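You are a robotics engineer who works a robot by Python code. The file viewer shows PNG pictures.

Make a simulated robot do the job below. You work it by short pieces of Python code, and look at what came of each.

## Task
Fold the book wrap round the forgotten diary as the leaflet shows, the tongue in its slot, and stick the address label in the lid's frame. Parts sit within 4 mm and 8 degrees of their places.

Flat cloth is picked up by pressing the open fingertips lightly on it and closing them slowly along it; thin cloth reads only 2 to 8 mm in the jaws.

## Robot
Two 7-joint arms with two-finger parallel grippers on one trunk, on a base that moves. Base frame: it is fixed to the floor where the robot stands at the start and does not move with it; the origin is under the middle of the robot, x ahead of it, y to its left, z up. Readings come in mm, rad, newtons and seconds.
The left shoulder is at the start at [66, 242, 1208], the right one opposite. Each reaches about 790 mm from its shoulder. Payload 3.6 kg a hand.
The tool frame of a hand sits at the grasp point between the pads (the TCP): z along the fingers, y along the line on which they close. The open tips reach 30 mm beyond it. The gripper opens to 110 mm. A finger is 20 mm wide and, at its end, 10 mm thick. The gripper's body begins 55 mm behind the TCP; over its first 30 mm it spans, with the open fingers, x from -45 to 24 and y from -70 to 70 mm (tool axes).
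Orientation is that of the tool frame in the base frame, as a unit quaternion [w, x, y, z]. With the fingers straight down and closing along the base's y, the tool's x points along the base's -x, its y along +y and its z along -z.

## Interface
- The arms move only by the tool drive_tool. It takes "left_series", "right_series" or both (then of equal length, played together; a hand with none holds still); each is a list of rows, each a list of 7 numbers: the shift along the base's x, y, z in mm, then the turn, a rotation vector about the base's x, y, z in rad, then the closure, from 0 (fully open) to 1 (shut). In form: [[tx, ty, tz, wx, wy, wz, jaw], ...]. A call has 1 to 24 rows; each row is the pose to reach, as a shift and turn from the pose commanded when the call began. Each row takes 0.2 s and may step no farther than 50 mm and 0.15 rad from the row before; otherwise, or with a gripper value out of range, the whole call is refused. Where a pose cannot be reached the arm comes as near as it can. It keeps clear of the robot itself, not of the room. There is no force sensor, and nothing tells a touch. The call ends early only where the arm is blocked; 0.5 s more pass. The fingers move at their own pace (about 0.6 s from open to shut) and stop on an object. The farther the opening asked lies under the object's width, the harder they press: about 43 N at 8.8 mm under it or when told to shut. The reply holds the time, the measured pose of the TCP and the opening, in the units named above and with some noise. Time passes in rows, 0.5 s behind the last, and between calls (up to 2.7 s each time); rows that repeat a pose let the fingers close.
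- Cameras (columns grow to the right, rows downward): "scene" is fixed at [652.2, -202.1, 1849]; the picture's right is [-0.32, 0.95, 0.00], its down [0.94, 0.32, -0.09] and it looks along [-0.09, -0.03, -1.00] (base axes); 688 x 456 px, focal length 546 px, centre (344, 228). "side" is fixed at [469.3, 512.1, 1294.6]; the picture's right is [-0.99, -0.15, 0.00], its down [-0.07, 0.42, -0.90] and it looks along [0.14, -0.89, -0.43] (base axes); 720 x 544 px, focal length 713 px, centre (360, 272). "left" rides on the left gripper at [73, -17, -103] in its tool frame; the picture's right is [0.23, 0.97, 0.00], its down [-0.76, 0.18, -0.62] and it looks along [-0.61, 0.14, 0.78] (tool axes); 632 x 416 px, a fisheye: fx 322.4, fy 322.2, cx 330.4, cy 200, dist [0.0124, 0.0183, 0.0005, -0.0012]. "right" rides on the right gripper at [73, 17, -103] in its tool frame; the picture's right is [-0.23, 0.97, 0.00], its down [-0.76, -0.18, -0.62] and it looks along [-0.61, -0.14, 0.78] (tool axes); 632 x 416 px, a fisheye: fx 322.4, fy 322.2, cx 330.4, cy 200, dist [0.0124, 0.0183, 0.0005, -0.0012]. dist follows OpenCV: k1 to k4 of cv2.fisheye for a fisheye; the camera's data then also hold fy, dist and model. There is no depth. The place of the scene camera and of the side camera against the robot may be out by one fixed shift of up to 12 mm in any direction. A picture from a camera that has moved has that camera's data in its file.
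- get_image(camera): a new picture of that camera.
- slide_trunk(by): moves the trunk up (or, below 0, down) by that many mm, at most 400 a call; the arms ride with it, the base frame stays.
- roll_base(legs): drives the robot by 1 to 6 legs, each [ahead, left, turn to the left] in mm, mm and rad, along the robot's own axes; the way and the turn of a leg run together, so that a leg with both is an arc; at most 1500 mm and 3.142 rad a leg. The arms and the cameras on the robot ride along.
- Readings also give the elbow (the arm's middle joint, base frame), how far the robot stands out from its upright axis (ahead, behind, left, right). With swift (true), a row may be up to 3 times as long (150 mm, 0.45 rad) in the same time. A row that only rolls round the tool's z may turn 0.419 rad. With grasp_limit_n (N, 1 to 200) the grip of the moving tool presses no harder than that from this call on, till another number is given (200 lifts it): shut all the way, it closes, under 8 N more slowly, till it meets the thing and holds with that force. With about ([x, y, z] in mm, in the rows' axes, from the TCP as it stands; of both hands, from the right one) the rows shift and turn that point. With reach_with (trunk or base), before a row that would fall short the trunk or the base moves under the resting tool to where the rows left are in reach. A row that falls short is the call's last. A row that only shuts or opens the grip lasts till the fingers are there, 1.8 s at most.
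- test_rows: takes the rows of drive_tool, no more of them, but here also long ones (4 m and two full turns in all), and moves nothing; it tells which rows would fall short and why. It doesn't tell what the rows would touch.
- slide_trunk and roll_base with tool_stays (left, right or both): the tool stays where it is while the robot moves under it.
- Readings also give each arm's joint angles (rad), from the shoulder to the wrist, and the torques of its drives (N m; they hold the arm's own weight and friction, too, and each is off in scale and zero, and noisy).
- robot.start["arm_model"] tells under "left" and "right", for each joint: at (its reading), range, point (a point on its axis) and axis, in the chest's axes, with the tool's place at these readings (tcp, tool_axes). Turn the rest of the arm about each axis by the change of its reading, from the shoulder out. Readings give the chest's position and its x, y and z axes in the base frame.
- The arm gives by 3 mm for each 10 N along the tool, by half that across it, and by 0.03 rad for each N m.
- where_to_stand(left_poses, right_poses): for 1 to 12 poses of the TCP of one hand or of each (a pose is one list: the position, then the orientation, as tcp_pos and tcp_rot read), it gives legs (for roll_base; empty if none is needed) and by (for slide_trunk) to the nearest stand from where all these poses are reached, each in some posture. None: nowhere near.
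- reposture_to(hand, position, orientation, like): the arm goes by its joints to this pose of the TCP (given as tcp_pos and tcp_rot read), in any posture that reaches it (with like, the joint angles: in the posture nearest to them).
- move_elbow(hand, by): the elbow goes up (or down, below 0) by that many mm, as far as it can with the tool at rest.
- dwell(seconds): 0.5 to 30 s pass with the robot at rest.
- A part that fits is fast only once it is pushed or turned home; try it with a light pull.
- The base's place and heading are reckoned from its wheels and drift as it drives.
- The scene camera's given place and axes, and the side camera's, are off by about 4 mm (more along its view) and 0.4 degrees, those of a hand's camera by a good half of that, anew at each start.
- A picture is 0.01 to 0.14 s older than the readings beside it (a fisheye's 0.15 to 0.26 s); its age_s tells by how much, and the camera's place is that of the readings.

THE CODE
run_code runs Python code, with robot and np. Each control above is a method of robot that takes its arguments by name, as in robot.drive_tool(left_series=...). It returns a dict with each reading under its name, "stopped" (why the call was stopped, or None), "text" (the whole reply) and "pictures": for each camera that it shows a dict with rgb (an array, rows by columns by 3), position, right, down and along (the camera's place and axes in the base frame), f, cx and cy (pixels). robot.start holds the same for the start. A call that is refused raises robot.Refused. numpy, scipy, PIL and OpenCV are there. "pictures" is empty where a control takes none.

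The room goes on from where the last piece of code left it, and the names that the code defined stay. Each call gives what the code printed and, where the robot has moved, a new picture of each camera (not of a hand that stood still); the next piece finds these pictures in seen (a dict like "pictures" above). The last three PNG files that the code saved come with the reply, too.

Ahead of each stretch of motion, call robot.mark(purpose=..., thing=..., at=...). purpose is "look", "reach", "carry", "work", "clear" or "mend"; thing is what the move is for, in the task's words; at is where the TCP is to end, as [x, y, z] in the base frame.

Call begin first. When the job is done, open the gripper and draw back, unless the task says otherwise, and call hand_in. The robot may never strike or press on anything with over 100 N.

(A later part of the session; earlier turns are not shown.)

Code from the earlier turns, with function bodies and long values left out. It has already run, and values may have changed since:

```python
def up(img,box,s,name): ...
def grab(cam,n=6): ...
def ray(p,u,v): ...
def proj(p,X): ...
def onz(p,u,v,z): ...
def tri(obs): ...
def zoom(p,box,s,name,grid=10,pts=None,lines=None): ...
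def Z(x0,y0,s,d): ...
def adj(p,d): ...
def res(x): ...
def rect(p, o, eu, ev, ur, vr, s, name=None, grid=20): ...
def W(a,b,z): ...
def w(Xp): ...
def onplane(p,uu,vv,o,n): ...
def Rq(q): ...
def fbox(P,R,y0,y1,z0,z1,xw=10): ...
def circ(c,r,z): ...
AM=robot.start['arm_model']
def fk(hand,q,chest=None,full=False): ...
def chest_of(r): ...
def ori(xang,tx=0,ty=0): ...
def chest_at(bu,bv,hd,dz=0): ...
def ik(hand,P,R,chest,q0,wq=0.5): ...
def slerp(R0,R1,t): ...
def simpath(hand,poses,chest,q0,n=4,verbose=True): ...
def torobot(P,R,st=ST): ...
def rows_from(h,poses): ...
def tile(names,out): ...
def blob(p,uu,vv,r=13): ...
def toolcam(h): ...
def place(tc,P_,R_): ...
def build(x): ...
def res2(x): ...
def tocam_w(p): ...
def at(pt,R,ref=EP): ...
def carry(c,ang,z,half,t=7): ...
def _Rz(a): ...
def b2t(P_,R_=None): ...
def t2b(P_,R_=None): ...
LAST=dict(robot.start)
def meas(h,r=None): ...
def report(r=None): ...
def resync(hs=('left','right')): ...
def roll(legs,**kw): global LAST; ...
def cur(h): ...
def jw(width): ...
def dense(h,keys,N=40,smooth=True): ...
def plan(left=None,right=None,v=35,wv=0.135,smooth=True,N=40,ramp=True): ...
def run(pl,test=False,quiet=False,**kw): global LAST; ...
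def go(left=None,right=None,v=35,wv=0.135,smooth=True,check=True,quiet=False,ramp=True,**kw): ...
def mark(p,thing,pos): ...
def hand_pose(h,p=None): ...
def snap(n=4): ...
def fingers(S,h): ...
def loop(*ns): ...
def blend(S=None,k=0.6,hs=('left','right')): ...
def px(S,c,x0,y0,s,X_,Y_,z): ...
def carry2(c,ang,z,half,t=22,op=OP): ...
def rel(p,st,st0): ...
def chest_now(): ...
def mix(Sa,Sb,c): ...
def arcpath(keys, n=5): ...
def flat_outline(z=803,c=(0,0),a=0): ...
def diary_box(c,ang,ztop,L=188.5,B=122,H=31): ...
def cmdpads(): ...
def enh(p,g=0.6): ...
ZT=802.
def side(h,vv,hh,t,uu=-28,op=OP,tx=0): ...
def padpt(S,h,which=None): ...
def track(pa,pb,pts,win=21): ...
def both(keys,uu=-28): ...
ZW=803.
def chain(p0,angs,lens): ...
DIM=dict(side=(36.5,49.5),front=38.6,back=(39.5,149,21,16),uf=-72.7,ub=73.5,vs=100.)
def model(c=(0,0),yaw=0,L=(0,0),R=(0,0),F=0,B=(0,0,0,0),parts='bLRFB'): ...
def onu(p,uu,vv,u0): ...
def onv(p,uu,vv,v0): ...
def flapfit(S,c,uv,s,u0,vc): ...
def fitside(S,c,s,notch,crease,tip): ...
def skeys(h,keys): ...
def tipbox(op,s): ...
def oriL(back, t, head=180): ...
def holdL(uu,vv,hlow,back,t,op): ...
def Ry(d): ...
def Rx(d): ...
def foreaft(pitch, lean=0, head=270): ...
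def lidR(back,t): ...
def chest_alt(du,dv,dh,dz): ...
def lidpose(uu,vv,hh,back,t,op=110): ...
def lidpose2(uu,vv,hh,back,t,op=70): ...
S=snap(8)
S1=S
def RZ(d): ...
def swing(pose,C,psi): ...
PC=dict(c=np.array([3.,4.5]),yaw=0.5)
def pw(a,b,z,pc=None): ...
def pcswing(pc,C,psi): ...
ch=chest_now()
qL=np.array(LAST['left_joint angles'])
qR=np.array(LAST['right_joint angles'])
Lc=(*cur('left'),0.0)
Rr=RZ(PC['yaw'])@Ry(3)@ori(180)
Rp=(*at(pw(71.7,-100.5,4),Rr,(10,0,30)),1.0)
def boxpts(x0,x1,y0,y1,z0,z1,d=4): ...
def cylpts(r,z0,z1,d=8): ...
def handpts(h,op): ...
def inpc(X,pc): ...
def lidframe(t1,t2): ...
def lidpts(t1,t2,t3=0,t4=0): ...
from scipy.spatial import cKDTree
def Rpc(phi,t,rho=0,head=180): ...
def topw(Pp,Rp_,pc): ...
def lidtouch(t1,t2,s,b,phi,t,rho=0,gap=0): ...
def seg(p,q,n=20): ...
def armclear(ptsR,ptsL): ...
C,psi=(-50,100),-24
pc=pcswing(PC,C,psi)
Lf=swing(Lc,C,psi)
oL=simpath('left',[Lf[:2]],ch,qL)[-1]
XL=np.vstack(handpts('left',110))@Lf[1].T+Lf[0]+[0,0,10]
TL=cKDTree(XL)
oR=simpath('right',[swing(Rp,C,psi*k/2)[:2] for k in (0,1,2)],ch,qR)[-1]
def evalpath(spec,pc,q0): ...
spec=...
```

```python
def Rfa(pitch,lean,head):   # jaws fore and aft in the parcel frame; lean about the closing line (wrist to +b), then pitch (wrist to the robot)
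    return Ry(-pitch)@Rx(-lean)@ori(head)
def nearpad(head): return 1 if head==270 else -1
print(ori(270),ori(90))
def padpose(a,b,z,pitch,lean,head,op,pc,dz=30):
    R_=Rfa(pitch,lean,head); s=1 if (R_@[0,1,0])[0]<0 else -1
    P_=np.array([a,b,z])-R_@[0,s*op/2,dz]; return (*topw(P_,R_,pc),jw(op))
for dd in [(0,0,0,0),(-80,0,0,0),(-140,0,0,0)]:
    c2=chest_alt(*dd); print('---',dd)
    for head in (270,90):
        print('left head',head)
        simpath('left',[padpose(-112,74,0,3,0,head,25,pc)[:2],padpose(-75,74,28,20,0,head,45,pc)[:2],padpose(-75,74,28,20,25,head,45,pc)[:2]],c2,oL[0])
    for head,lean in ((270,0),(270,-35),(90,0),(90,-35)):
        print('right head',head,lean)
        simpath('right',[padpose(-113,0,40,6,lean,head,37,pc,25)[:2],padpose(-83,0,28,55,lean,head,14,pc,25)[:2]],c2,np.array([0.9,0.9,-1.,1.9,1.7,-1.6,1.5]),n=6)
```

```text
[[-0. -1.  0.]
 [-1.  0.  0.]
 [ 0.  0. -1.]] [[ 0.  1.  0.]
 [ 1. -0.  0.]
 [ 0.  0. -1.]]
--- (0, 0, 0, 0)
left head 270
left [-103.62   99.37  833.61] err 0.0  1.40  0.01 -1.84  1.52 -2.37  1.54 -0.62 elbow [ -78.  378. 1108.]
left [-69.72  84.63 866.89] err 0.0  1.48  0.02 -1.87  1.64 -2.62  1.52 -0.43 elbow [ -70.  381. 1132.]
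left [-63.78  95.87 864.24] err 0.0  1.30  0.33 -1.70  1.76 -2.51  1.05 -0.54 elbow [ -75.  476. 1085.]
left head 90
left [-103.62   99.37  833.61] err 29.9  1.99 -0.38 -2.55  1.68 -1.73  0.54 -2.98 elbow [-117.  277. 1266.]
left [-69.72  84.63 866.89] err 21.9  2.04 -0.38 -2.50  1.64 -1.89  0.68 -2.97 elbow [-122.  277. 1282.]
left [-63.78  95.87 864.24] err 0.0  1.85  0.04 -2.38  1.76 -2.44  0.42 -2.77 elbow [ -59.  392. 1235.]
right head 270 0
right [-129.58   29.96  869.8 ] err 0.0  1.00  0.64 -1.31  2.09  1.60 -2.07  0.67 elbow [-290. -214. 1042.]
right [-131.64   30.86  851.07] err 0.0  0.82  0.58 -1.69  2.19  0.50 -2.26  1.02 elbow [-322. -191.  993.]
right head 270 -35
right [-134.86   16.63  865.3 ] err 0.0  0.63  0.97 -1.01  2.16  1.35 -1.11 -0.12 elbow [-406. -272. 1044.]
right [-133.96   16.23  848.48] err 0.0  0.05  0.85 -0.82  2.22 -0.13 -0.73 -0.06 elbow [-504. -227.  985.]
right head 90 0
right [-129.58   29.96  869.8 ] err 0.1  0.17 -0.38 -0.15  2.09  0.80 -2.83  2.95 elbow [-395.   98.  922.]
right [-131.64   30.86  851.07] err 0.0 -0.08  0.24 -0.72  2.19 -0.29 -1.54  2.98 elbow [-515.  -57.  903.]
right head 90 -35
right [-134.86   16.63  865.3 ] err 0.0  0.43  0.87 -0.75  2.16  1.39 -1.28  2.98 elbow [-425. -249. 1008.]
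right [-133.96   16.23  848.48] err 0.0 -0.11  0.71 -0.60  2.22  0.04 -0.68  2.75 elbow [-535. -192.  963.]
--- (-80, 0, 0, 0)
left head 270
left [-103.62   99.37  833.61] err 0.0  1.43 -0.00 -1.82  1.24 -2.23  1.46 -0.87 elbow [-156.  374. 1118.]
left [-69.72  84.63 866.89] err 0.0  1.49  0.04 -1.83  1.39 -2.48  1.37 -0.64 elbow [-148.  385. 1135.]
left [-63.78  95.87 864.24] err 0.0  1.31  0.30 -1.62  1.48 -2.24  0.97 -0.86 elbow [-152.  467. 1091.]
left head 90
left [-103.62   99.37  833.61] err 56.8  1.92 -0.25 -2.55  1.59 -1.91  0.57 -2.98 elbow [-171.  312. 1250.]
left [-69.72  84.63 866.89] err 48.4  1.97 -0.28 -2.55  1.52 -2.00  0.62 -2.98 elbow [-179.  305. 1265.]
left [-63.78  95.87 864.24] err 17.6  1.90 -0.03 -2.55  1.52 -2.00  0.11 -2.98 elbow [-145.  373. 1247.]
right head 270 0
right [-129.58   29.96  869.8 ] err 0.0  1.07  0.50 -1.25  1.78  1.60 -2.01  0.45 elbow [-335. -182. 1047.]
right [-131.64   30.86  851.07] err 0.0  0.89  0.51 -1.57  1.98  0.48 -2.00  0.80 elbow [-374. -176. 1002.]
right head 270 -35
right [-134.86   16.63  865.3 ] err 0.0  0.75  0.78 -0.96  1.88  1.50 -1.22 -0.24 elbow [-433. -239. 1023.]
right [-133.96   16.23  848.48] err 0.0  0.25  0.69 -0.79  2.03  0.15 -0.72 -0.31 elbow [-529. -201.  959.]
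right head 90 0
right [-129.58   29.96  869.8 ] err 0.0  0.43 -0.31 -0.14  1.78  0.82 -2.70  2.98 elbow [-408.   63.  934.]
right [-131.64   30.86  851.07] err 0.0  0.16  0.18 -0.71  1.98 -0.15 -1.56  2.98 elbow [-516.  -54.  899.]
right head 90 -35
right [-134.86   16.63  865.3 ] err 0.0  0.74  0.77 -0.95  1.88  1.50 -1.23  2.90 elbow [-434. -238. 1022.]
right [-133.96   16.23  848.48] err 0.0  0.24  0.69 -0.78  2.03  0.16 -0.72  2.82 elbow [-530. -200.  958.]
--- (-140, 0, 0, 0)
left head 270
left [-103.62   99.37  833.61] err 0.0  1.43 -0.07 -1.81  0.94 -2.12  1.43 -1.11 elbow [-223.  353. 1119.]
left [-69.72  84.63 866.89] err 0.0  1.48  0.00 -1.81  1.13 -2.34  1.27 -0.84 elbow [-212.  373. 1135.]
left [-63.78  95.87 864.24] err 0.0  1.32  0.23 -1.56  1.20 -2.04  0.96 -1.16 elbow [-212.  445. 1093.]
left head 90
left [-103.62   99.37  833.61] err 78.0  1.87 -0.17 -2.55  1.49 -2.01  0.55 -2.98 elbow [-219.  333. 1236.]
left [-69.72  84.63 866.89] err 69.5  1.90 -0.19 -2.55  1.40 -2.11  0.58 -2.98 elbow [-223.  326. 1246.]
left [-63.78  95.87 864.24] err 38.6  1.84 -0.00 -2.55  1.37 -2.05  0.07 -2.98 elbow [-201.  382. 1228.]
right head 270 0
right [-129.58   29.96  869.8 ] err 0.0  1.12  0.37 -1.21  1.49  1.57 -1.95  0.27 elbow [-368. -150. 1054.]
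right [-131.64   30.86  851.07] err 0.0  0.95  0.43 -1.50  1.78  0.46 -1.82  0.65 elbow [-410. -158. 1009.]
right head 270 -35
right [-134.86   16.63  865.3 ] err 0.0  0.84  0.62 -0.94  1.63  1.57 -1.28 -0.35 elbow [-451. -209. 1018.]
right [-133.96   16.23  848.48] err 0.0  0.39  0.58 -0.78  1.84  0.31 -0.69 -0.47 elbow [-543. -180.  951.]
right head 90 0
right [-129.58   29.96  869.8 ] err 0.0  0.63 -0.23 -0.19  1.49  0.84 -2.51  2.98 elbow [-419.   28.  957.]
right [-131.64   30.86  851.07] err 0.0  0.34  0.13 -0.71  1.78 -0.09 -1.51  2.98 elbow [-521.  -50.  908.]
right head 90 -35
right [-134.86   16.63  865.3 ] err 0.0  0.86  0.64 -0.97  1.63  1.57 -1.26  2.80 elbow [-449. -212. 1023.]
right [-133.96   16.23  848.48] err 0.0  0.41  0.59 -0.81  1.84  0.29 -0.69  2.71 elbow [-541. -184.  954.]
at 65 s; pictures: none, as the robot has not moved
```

```python
ML=model(PC['c'],PC['yaw'],(92,88),(83,97),0,(0,0,0,0))
zoom(enh(S['right'],0.8),(130,0,630,300),2.3,'a.png',grid=20,lines=ML+fingers(S,'right'))
zoom(enh(S['left'],0.8),(60,0,600,280),2.1,'b.png',grid=20,lines=ML+fingers(S,'left'))
zoom(enh(S['side'],0.8),(230,190,470,340),4.5,'c.png',lines=ML)
```

```text
at 65 s; pictures: a.png, b.png, c.png
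```

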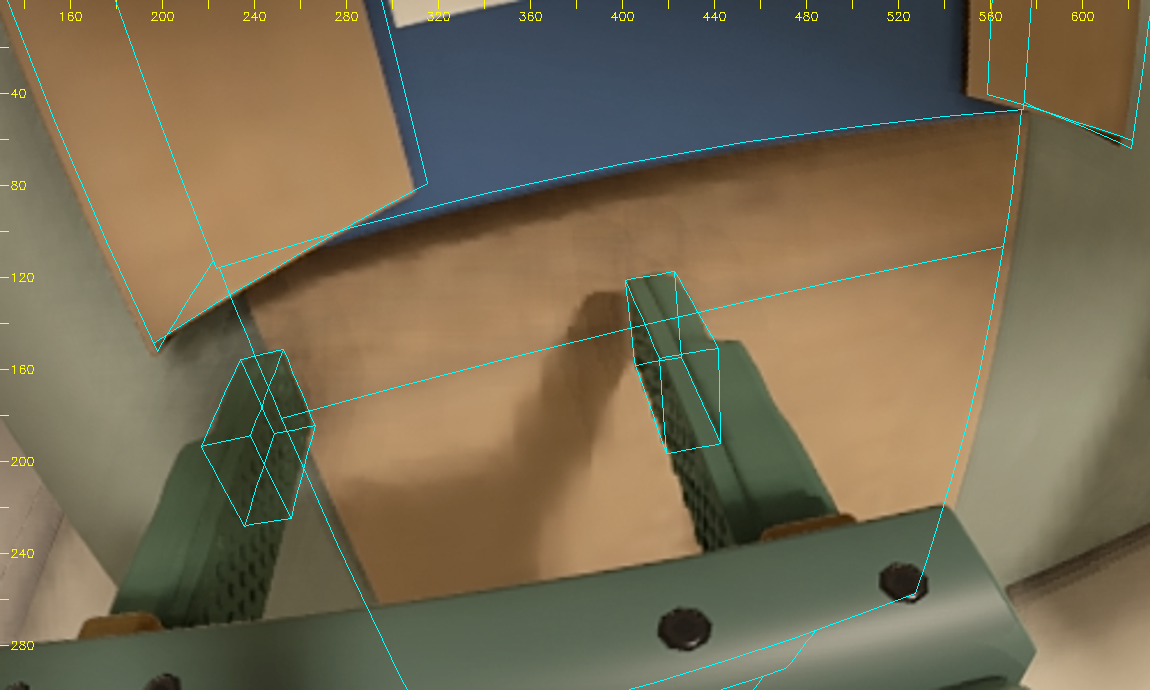

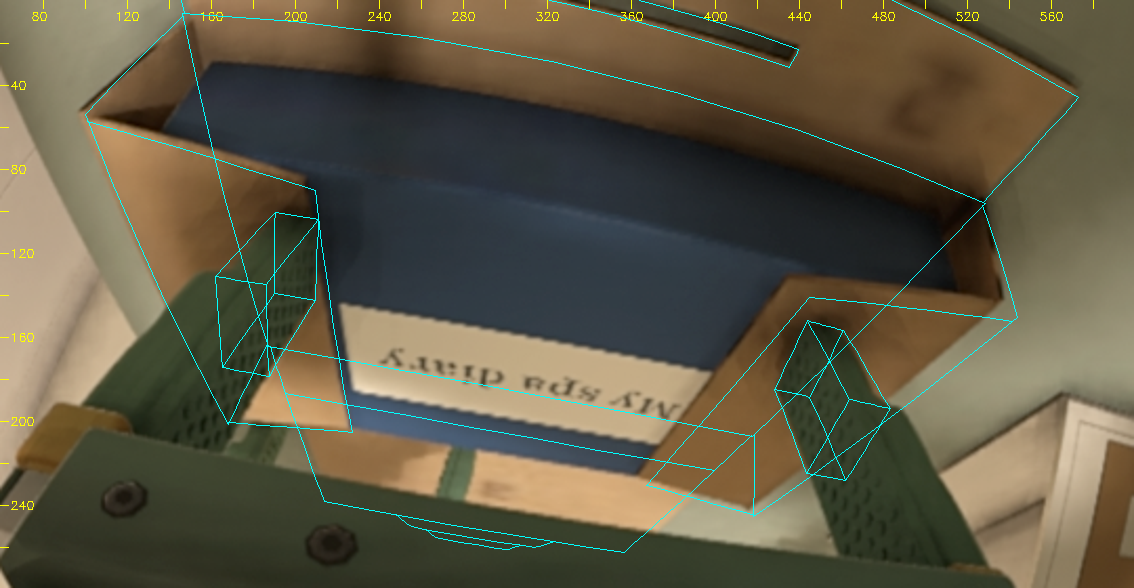

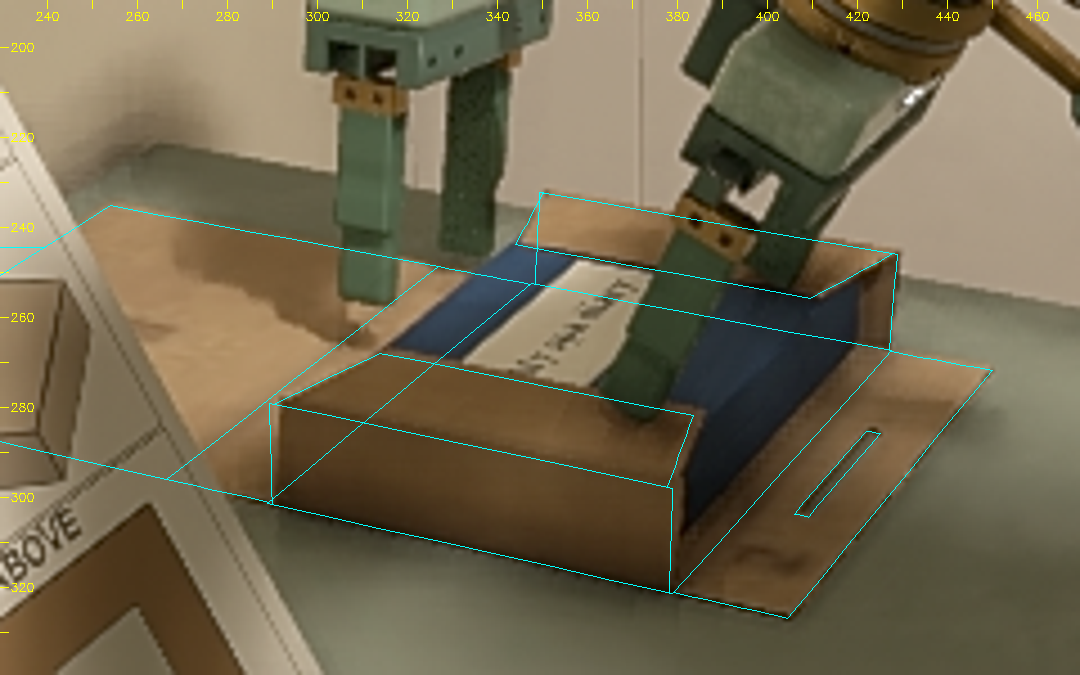

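```python
Rr=RZ(PC['yaw'])@Ry(3)@ori(180)
def pullpose(gap,z=5,b=-101): return (*at(pw(71.7+gap,b,z),Rr,(10,0,30)),1.0)
K=[(*at(pw(88,-84,10),RZ(0.8)@Ry(2)@ori(180,0,3),(10,0,30)),0.8),pullpose(4)]
mark('mend','book wrap: fingers behind its right wall, to swivel the lid over the table edge',K[-1][0])
go(right=K,v=14,wv=0.06)
S=snap(4); S2=S
zoom(enh(S['right'],0.8),(130,0,630,300),2.3,'a.png',grid=20,lines=ML+fingers(S,'right'))
zoom(enh(S['side'],0.8),(230,190,470,340),4.5,'c.png',lines=ML)
P_,R_=S['right']['hp']; print(inpc(P_+R_@[10,0,30],PC))
```

```text
test 5 rows: every row is in reach
NOTE ["right joints allow a turn about the tool's z of: [2.269, -3.491]"]
t 66.5 stopped None base [226.6, -127.8, -0.499] chest [265.1, -144.0, 1210.0] out [691.0, 303.0, 312.0, 337.0]
left tcp [-47.96   3.11 869.5 ] meas-cmd [-2.89  1.61 10.03] rot(mrad) [  1.1  -14.59  13.61] w 110.2 elbow [-126.  263. 1165.]
    q [1.599, -0.407, -2.093, 1.093, -2.286, 1.426, -1.655] tau [5.09, -1.83, 2.24, 0.29, 0.65, -0.87, -0.22]
right tcp [ 91.72 -95.18 838.9 ] meas-cmd [0.58 0.55 1.46] rot(mrad) [-3.51  1.65  3.16] w 0.1 elbow [-183.  -94. 1089.]
    q [1.262, 0.152, -1.028, 0.506, 1.506, -1.759, 0.611] tau [25.25, 0.56, 3.8, 2.35, -0.13, -0.09, 0.07]
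[[  75.7  -101.29    6.38]]
at 66 s; pictures: scene, right, side, a.png, c.png
```

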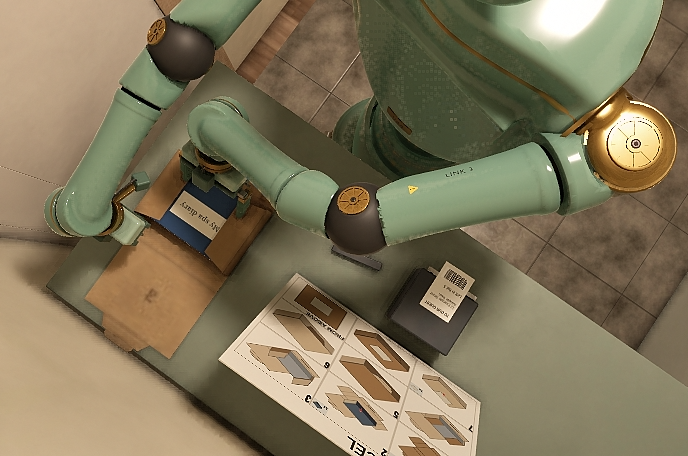

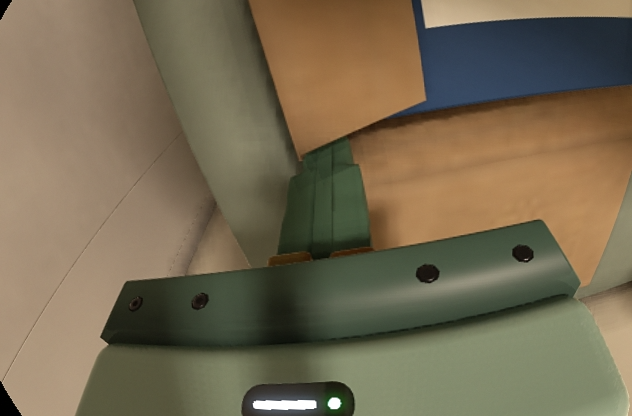

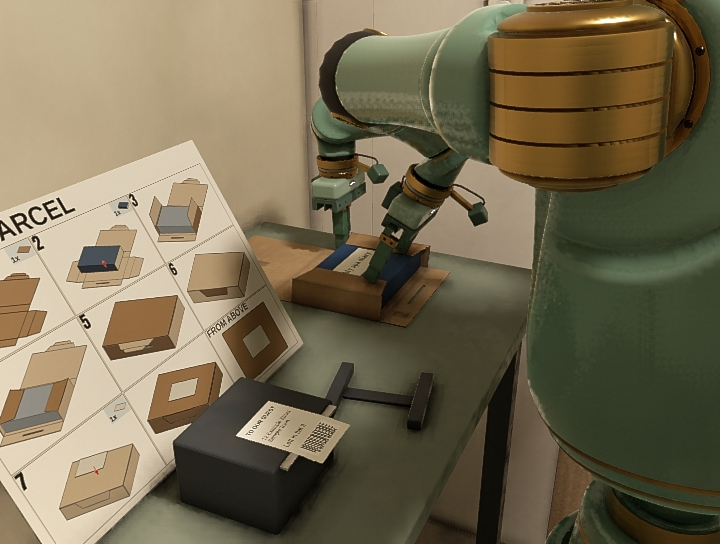

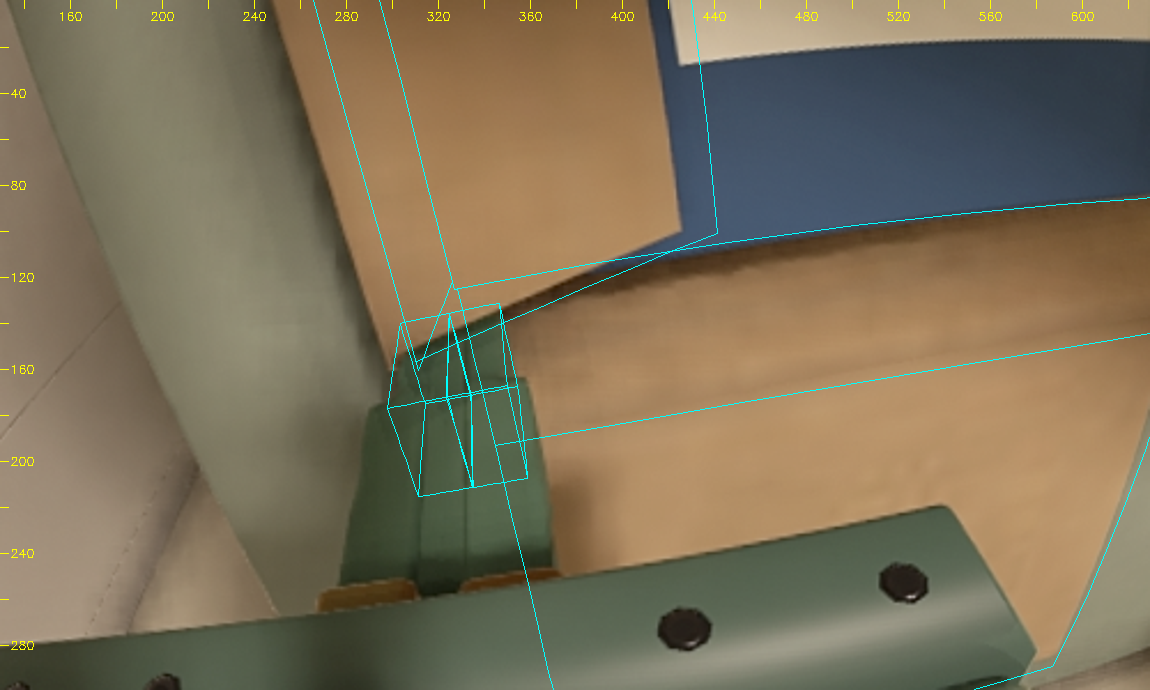

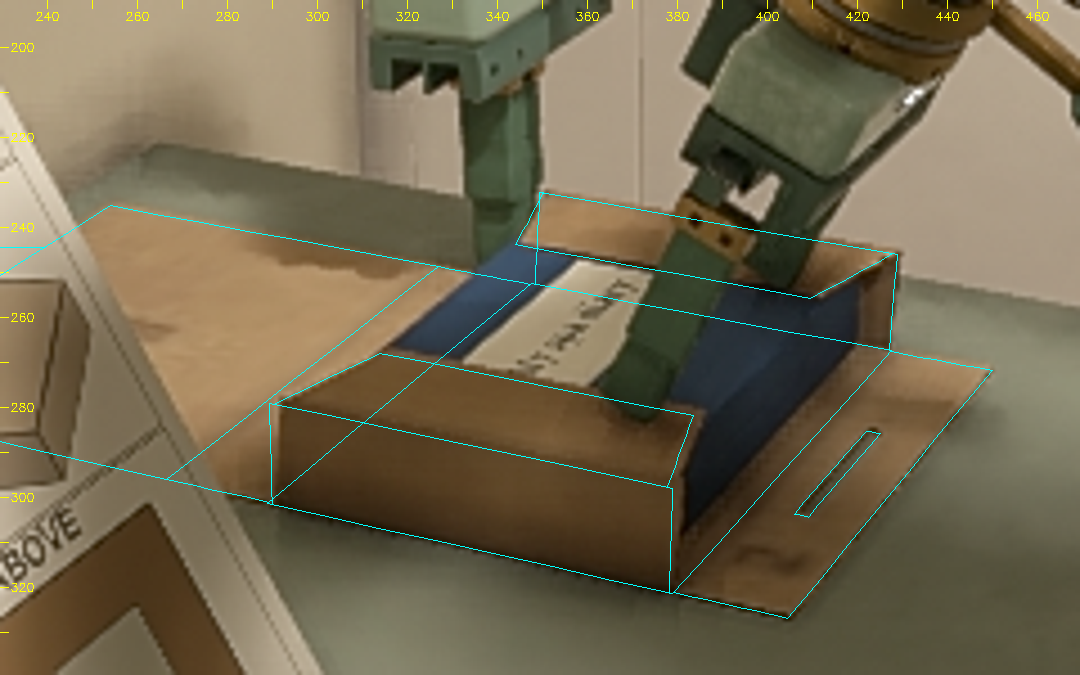

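```python
zoom(mix(S1,S2,'left'),(80,30,280,220),5,'a.png')
zoom(enh(S2['left'],0.7),(80,30,280,220),5,'b.png')
for Sx,pts in ((S1,[(310,82),(196,151)]),(S2,[(425,100),(298,159)])):
    print([inpc(onz(Sx['right'],*p,z),PC)[0] for p,z in zip(pts,(836,839.5))])
```

```text
[array([ 58.93, -56.9 ,  33.  ]), array([  70.79, -104.79,   36.5 ])]
[array([ 57.47, -60.13,  33.  ]), array([  69.75, -109.12,   36.5 ])]
at 66 s; pictures: a.png, b.png
```

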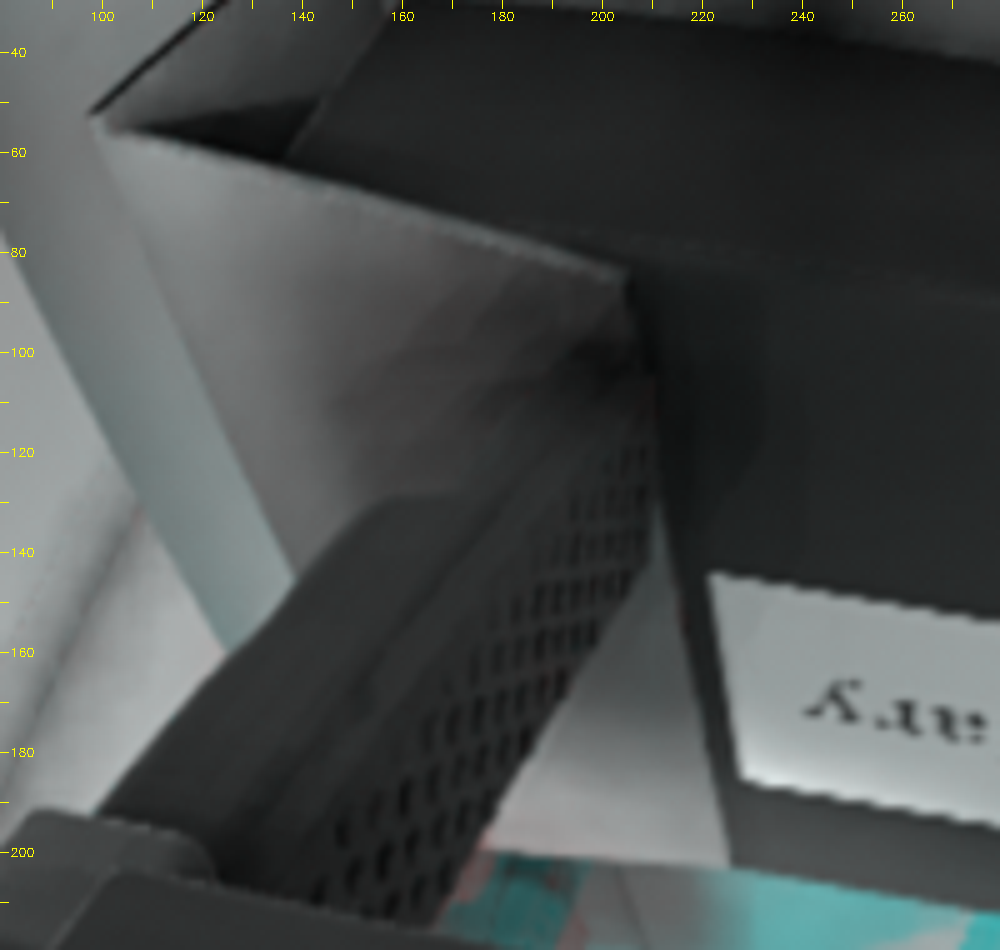

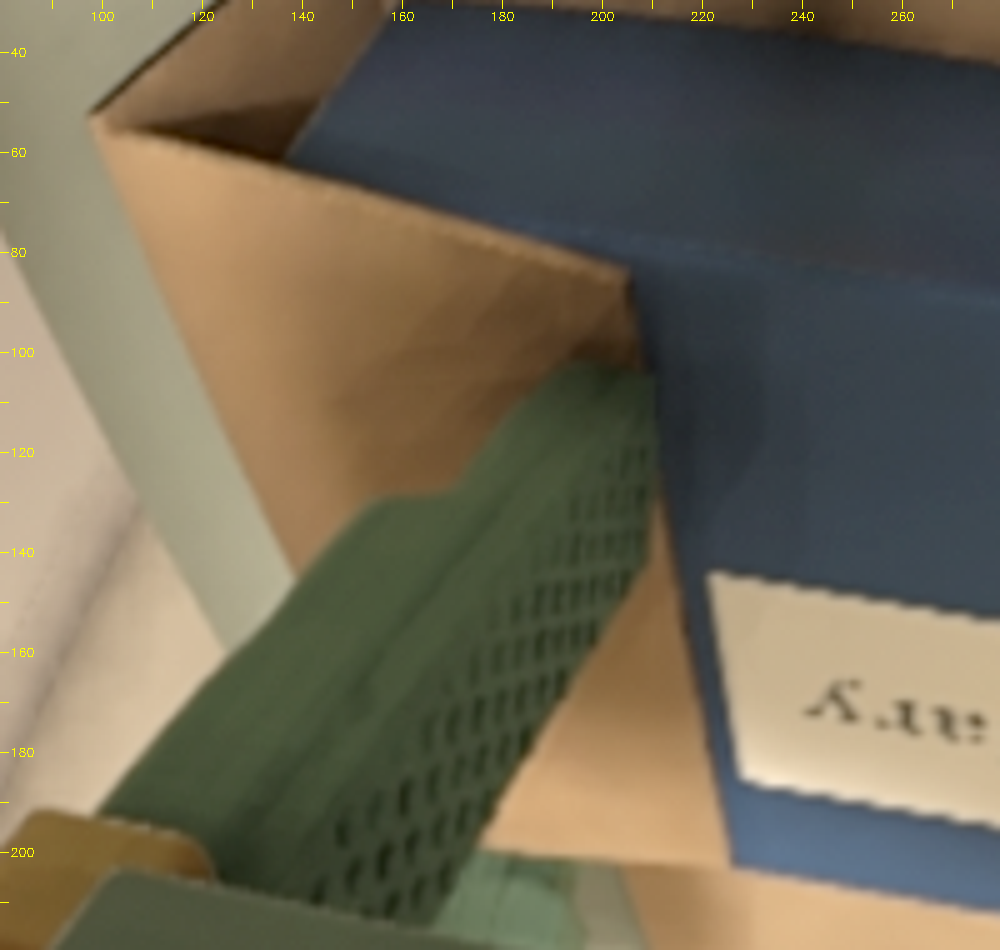

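```python
C,psi=(-50,100),-24
Lc=(*cur('left'),0.0)
Rl=pullpose(-4,4.5,-102.5)
KL=[Lc]+[swing(Lc,C,a) for a in (-2,-7)]
KR=[pullpose(-1.5,4.5,-102.5)]+[swing(Rl,C,a) for a in (-2,-7)]
mark('mend','book wrap: swivel it so the lid overhangs the table edge',swing(Rl,C,psi)[0])
go(left=KL,right=KR,v=6,wv=0.03)
S=snap(4); S3=S
pc7=pcswing(PC,C,-7); M7=model(pc7['c'],pc7['yaw'],(92,88),(83,97),0,(0,0,0,0))
zoom(mix(S2,S3,'left'),(60,0,600,280),2.1,'a.png',grid=20)
zoom(enh(S['left'],0.7),(80,30,280,220),4,'b.png')
zoom(enh(S['scene'],0.75),(20,120,300,380),4,'c.png',lines=M7)
```

```text
test 8 rows: every row is in reach
NOTE ["left joints allow a turn about the tool's z of: [1.396, -4.887]", "right joints allow a turn about the tool's z of: [2.094, -3.84]"]
t 68.5 stopped None base [226.6, -127.9, -0.499] chest [265.9, -144.6, 1210.8] out [662.0, 303.0, 311.0, 402.0]
left tcp [-61.24   1.46 868.5 ] meas-cmd [-4.13 -0.18  9.03] rot(mrad) [ 1.17 -6.94  1.35] w 110.1 elbow [-114.  267. 1173.]
    q [1.62, -0.38, -2.093, 1.19, -2.3, 1.375, -1.686] tau [6.48, 2.26, 1.19, -0.57, 0.49, -0.09, 0.15]
right tcp [  59.53 -111.84  839.1 ] meas-cmd [1.42 0.22 2.16] rot(mrad) [-1.6  -9.5   1.58] w 0.1 elbow [-216. -148. 1067.]
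    q [1.152, 0.349, -1.005, 0.885, 1.569, -1.871, 0.913] tau [18.07, 1.31, 4.53, 2.16, 1.47, -1.06, 0.09]
at 68 s; pictures: scene, right, left, side, a.png, b.png, c.png
```

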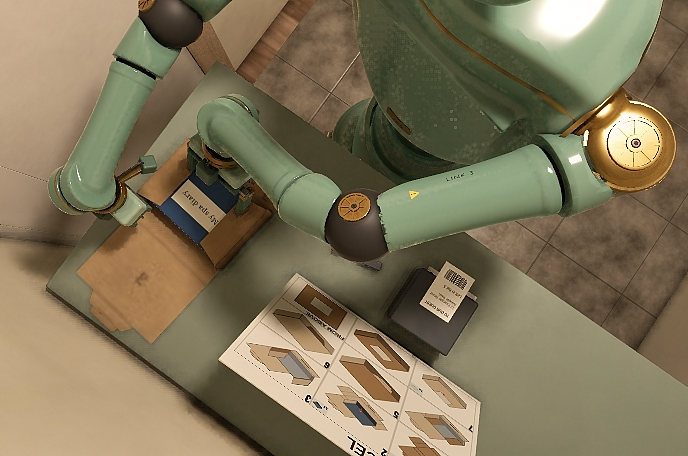

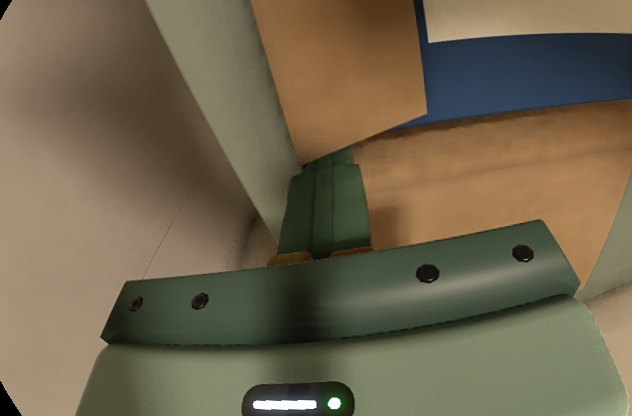

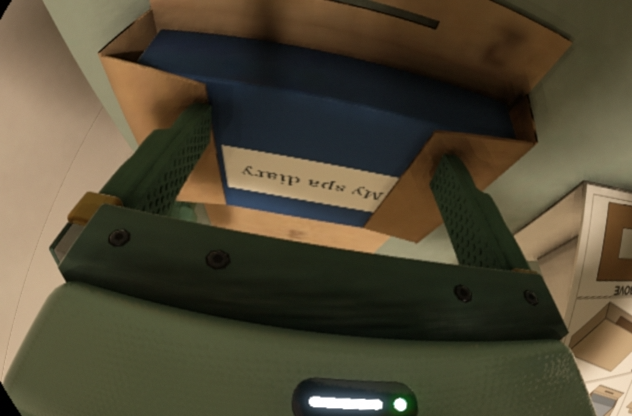

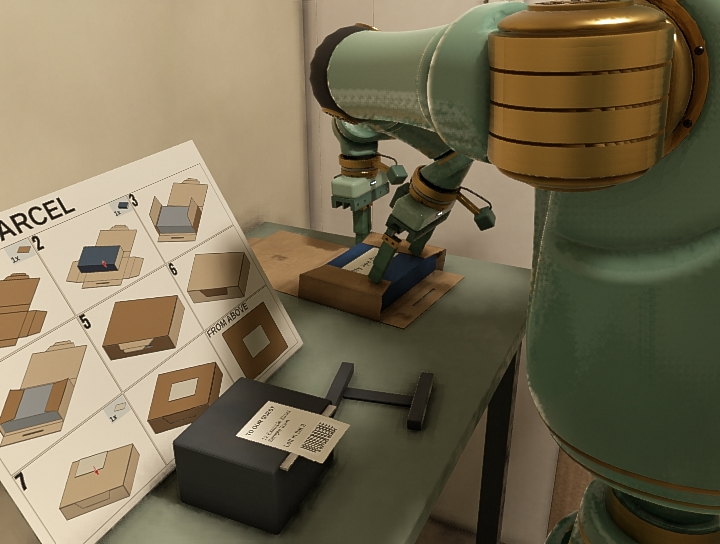

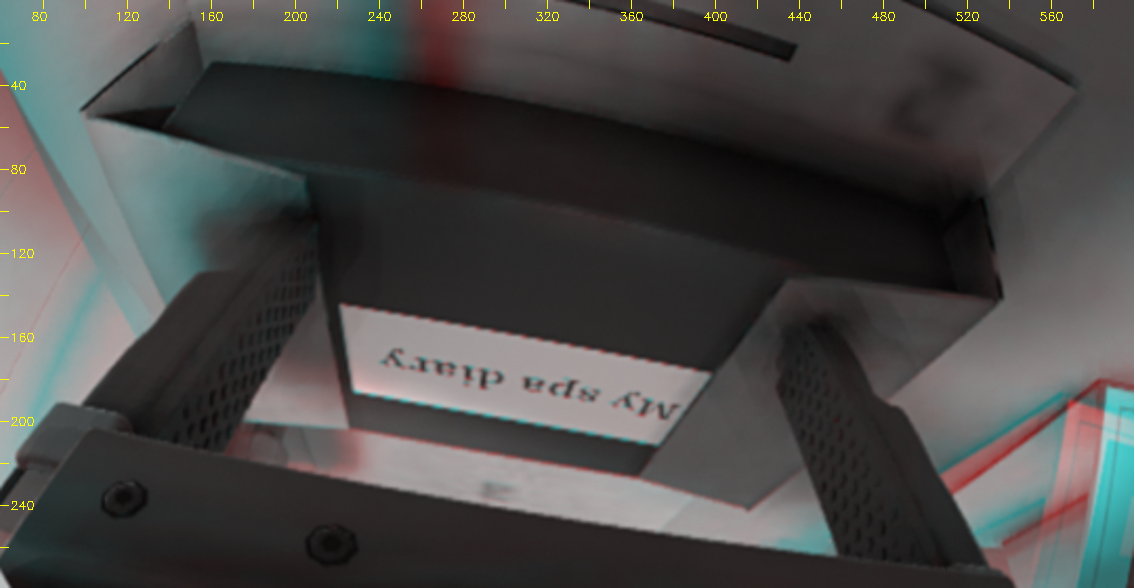

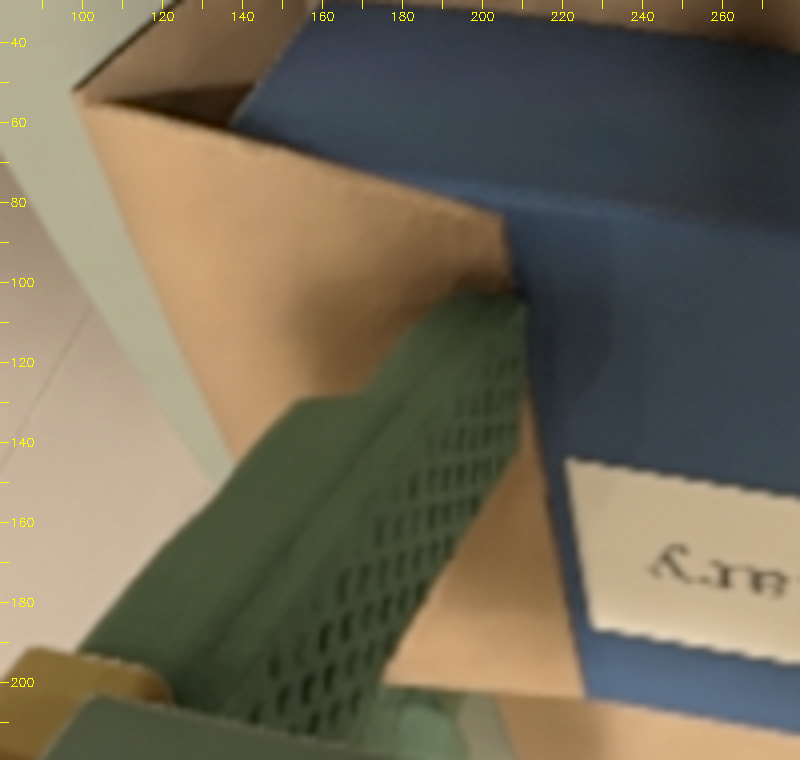

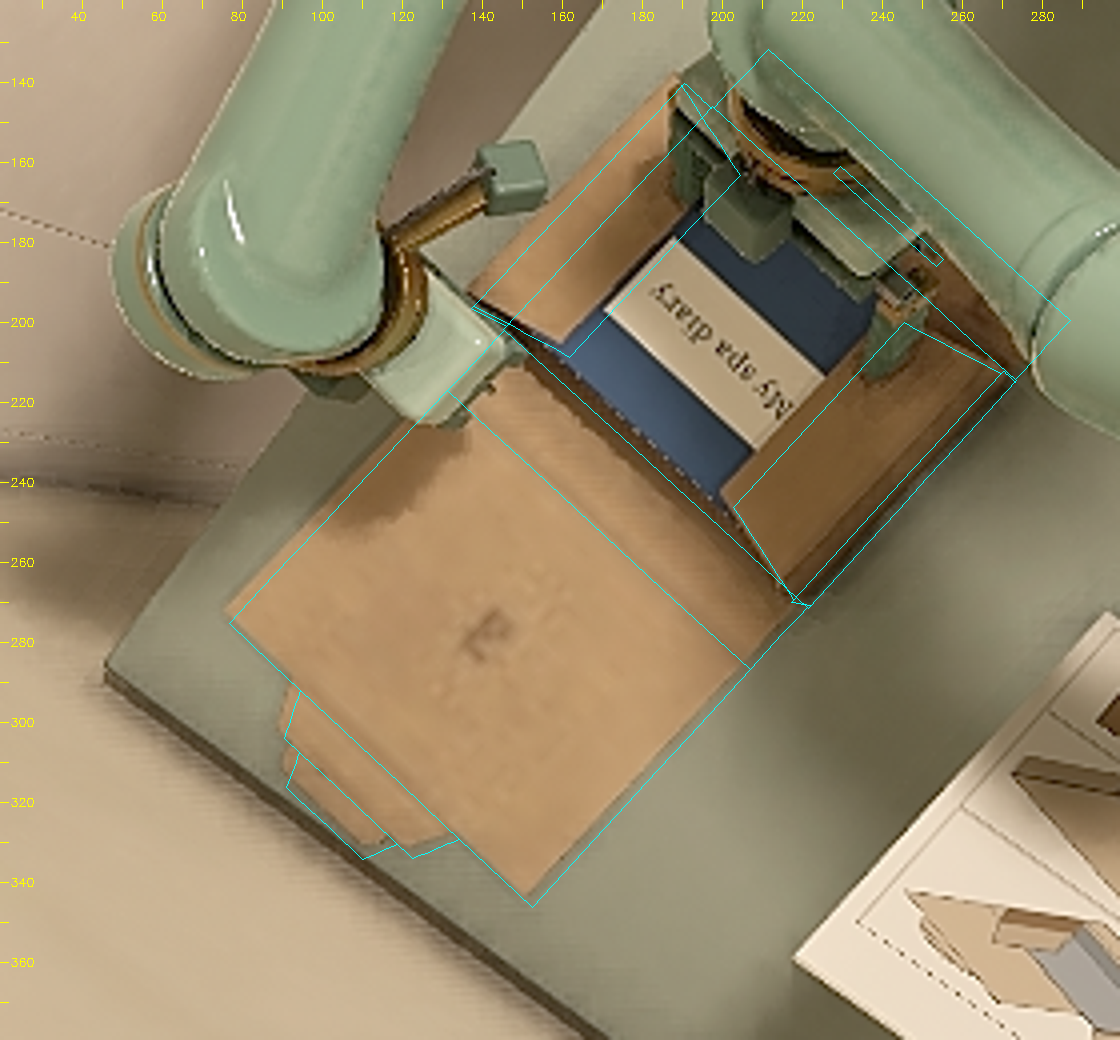

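```python
psi=-23
A=(-12,-17,psi)
go(left=[swing(Lc,C,a) for a in A],right=[swing(Rl,C,a) for a in A],v=10,wv=0.05)
S=snap(6); S4=S
zoom(mix(S3,S4,'left'),(60,0,600,280),2.1,'a.png',grid=20)
im=rect(enh(S['scene'],0.75),np.array([0,0,ZT]),np.array([1.,0,0]),np.array([0,1.,0]),(-200,320),(-300,160),2,'b.png')
pc=pcswing(PC,C,psi-0.7); pc['c']+=[-1,-2.5]; M=model(pc['c'],pc['yaw'],(92,88),(83,97),0,(0,0,0,0))
zoom(enh(S['scene'],0.75),(20,90,300,350),4,'c.png',lines=M); print(pc)
```

```text
test 8 rows: every row is in reach
NOTE ["left joints allow a turn about the tool's z of: [1.396, -5.061]", "right joints allow a turn about the tool's z of: [1.571, -4.363]"]
t 70.5 stopped None base [226.6, -127.9, -0.499] chest [265.8, -144.7, 1210.3] out [602.0, 303.0, 309.0, 477.0]
left tcp [-88.56   8.78 868.7 ] meas-cmd [-4.61  1.38  9.23] rot(mrad) [-1.77 -9.04 -0.79] w 110.0 elbow [-105.  285. 1181.]
    q [1.653, -0.309, -2.093, 1.4, -2.367, 1.283, -1.754] tau [6.9, 1.9, 0.22, -1.44, 0.27, -0.02, 0.06]
right tcp [  -3.07 -134.3   838.5 ] meas-cmd [ 1.46 -0.65  1.56] rot(mrad) [ -8.07 -10.97   0.77] w 0.1 elbow [-274. -210. 1053.]
    q [1.033, 0.607, -1.028, 1.302, 1.667, -1.911, 1.356] tau [15.09, 1.54, 5.3, 2.93, 2.32, -0.24, 0.05]
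{'c': array([-40.86, -11.25]), 'yaw': -23.2}
at 71 s; pictures: scene, right, left, side, a.png, b.png, c.png
```

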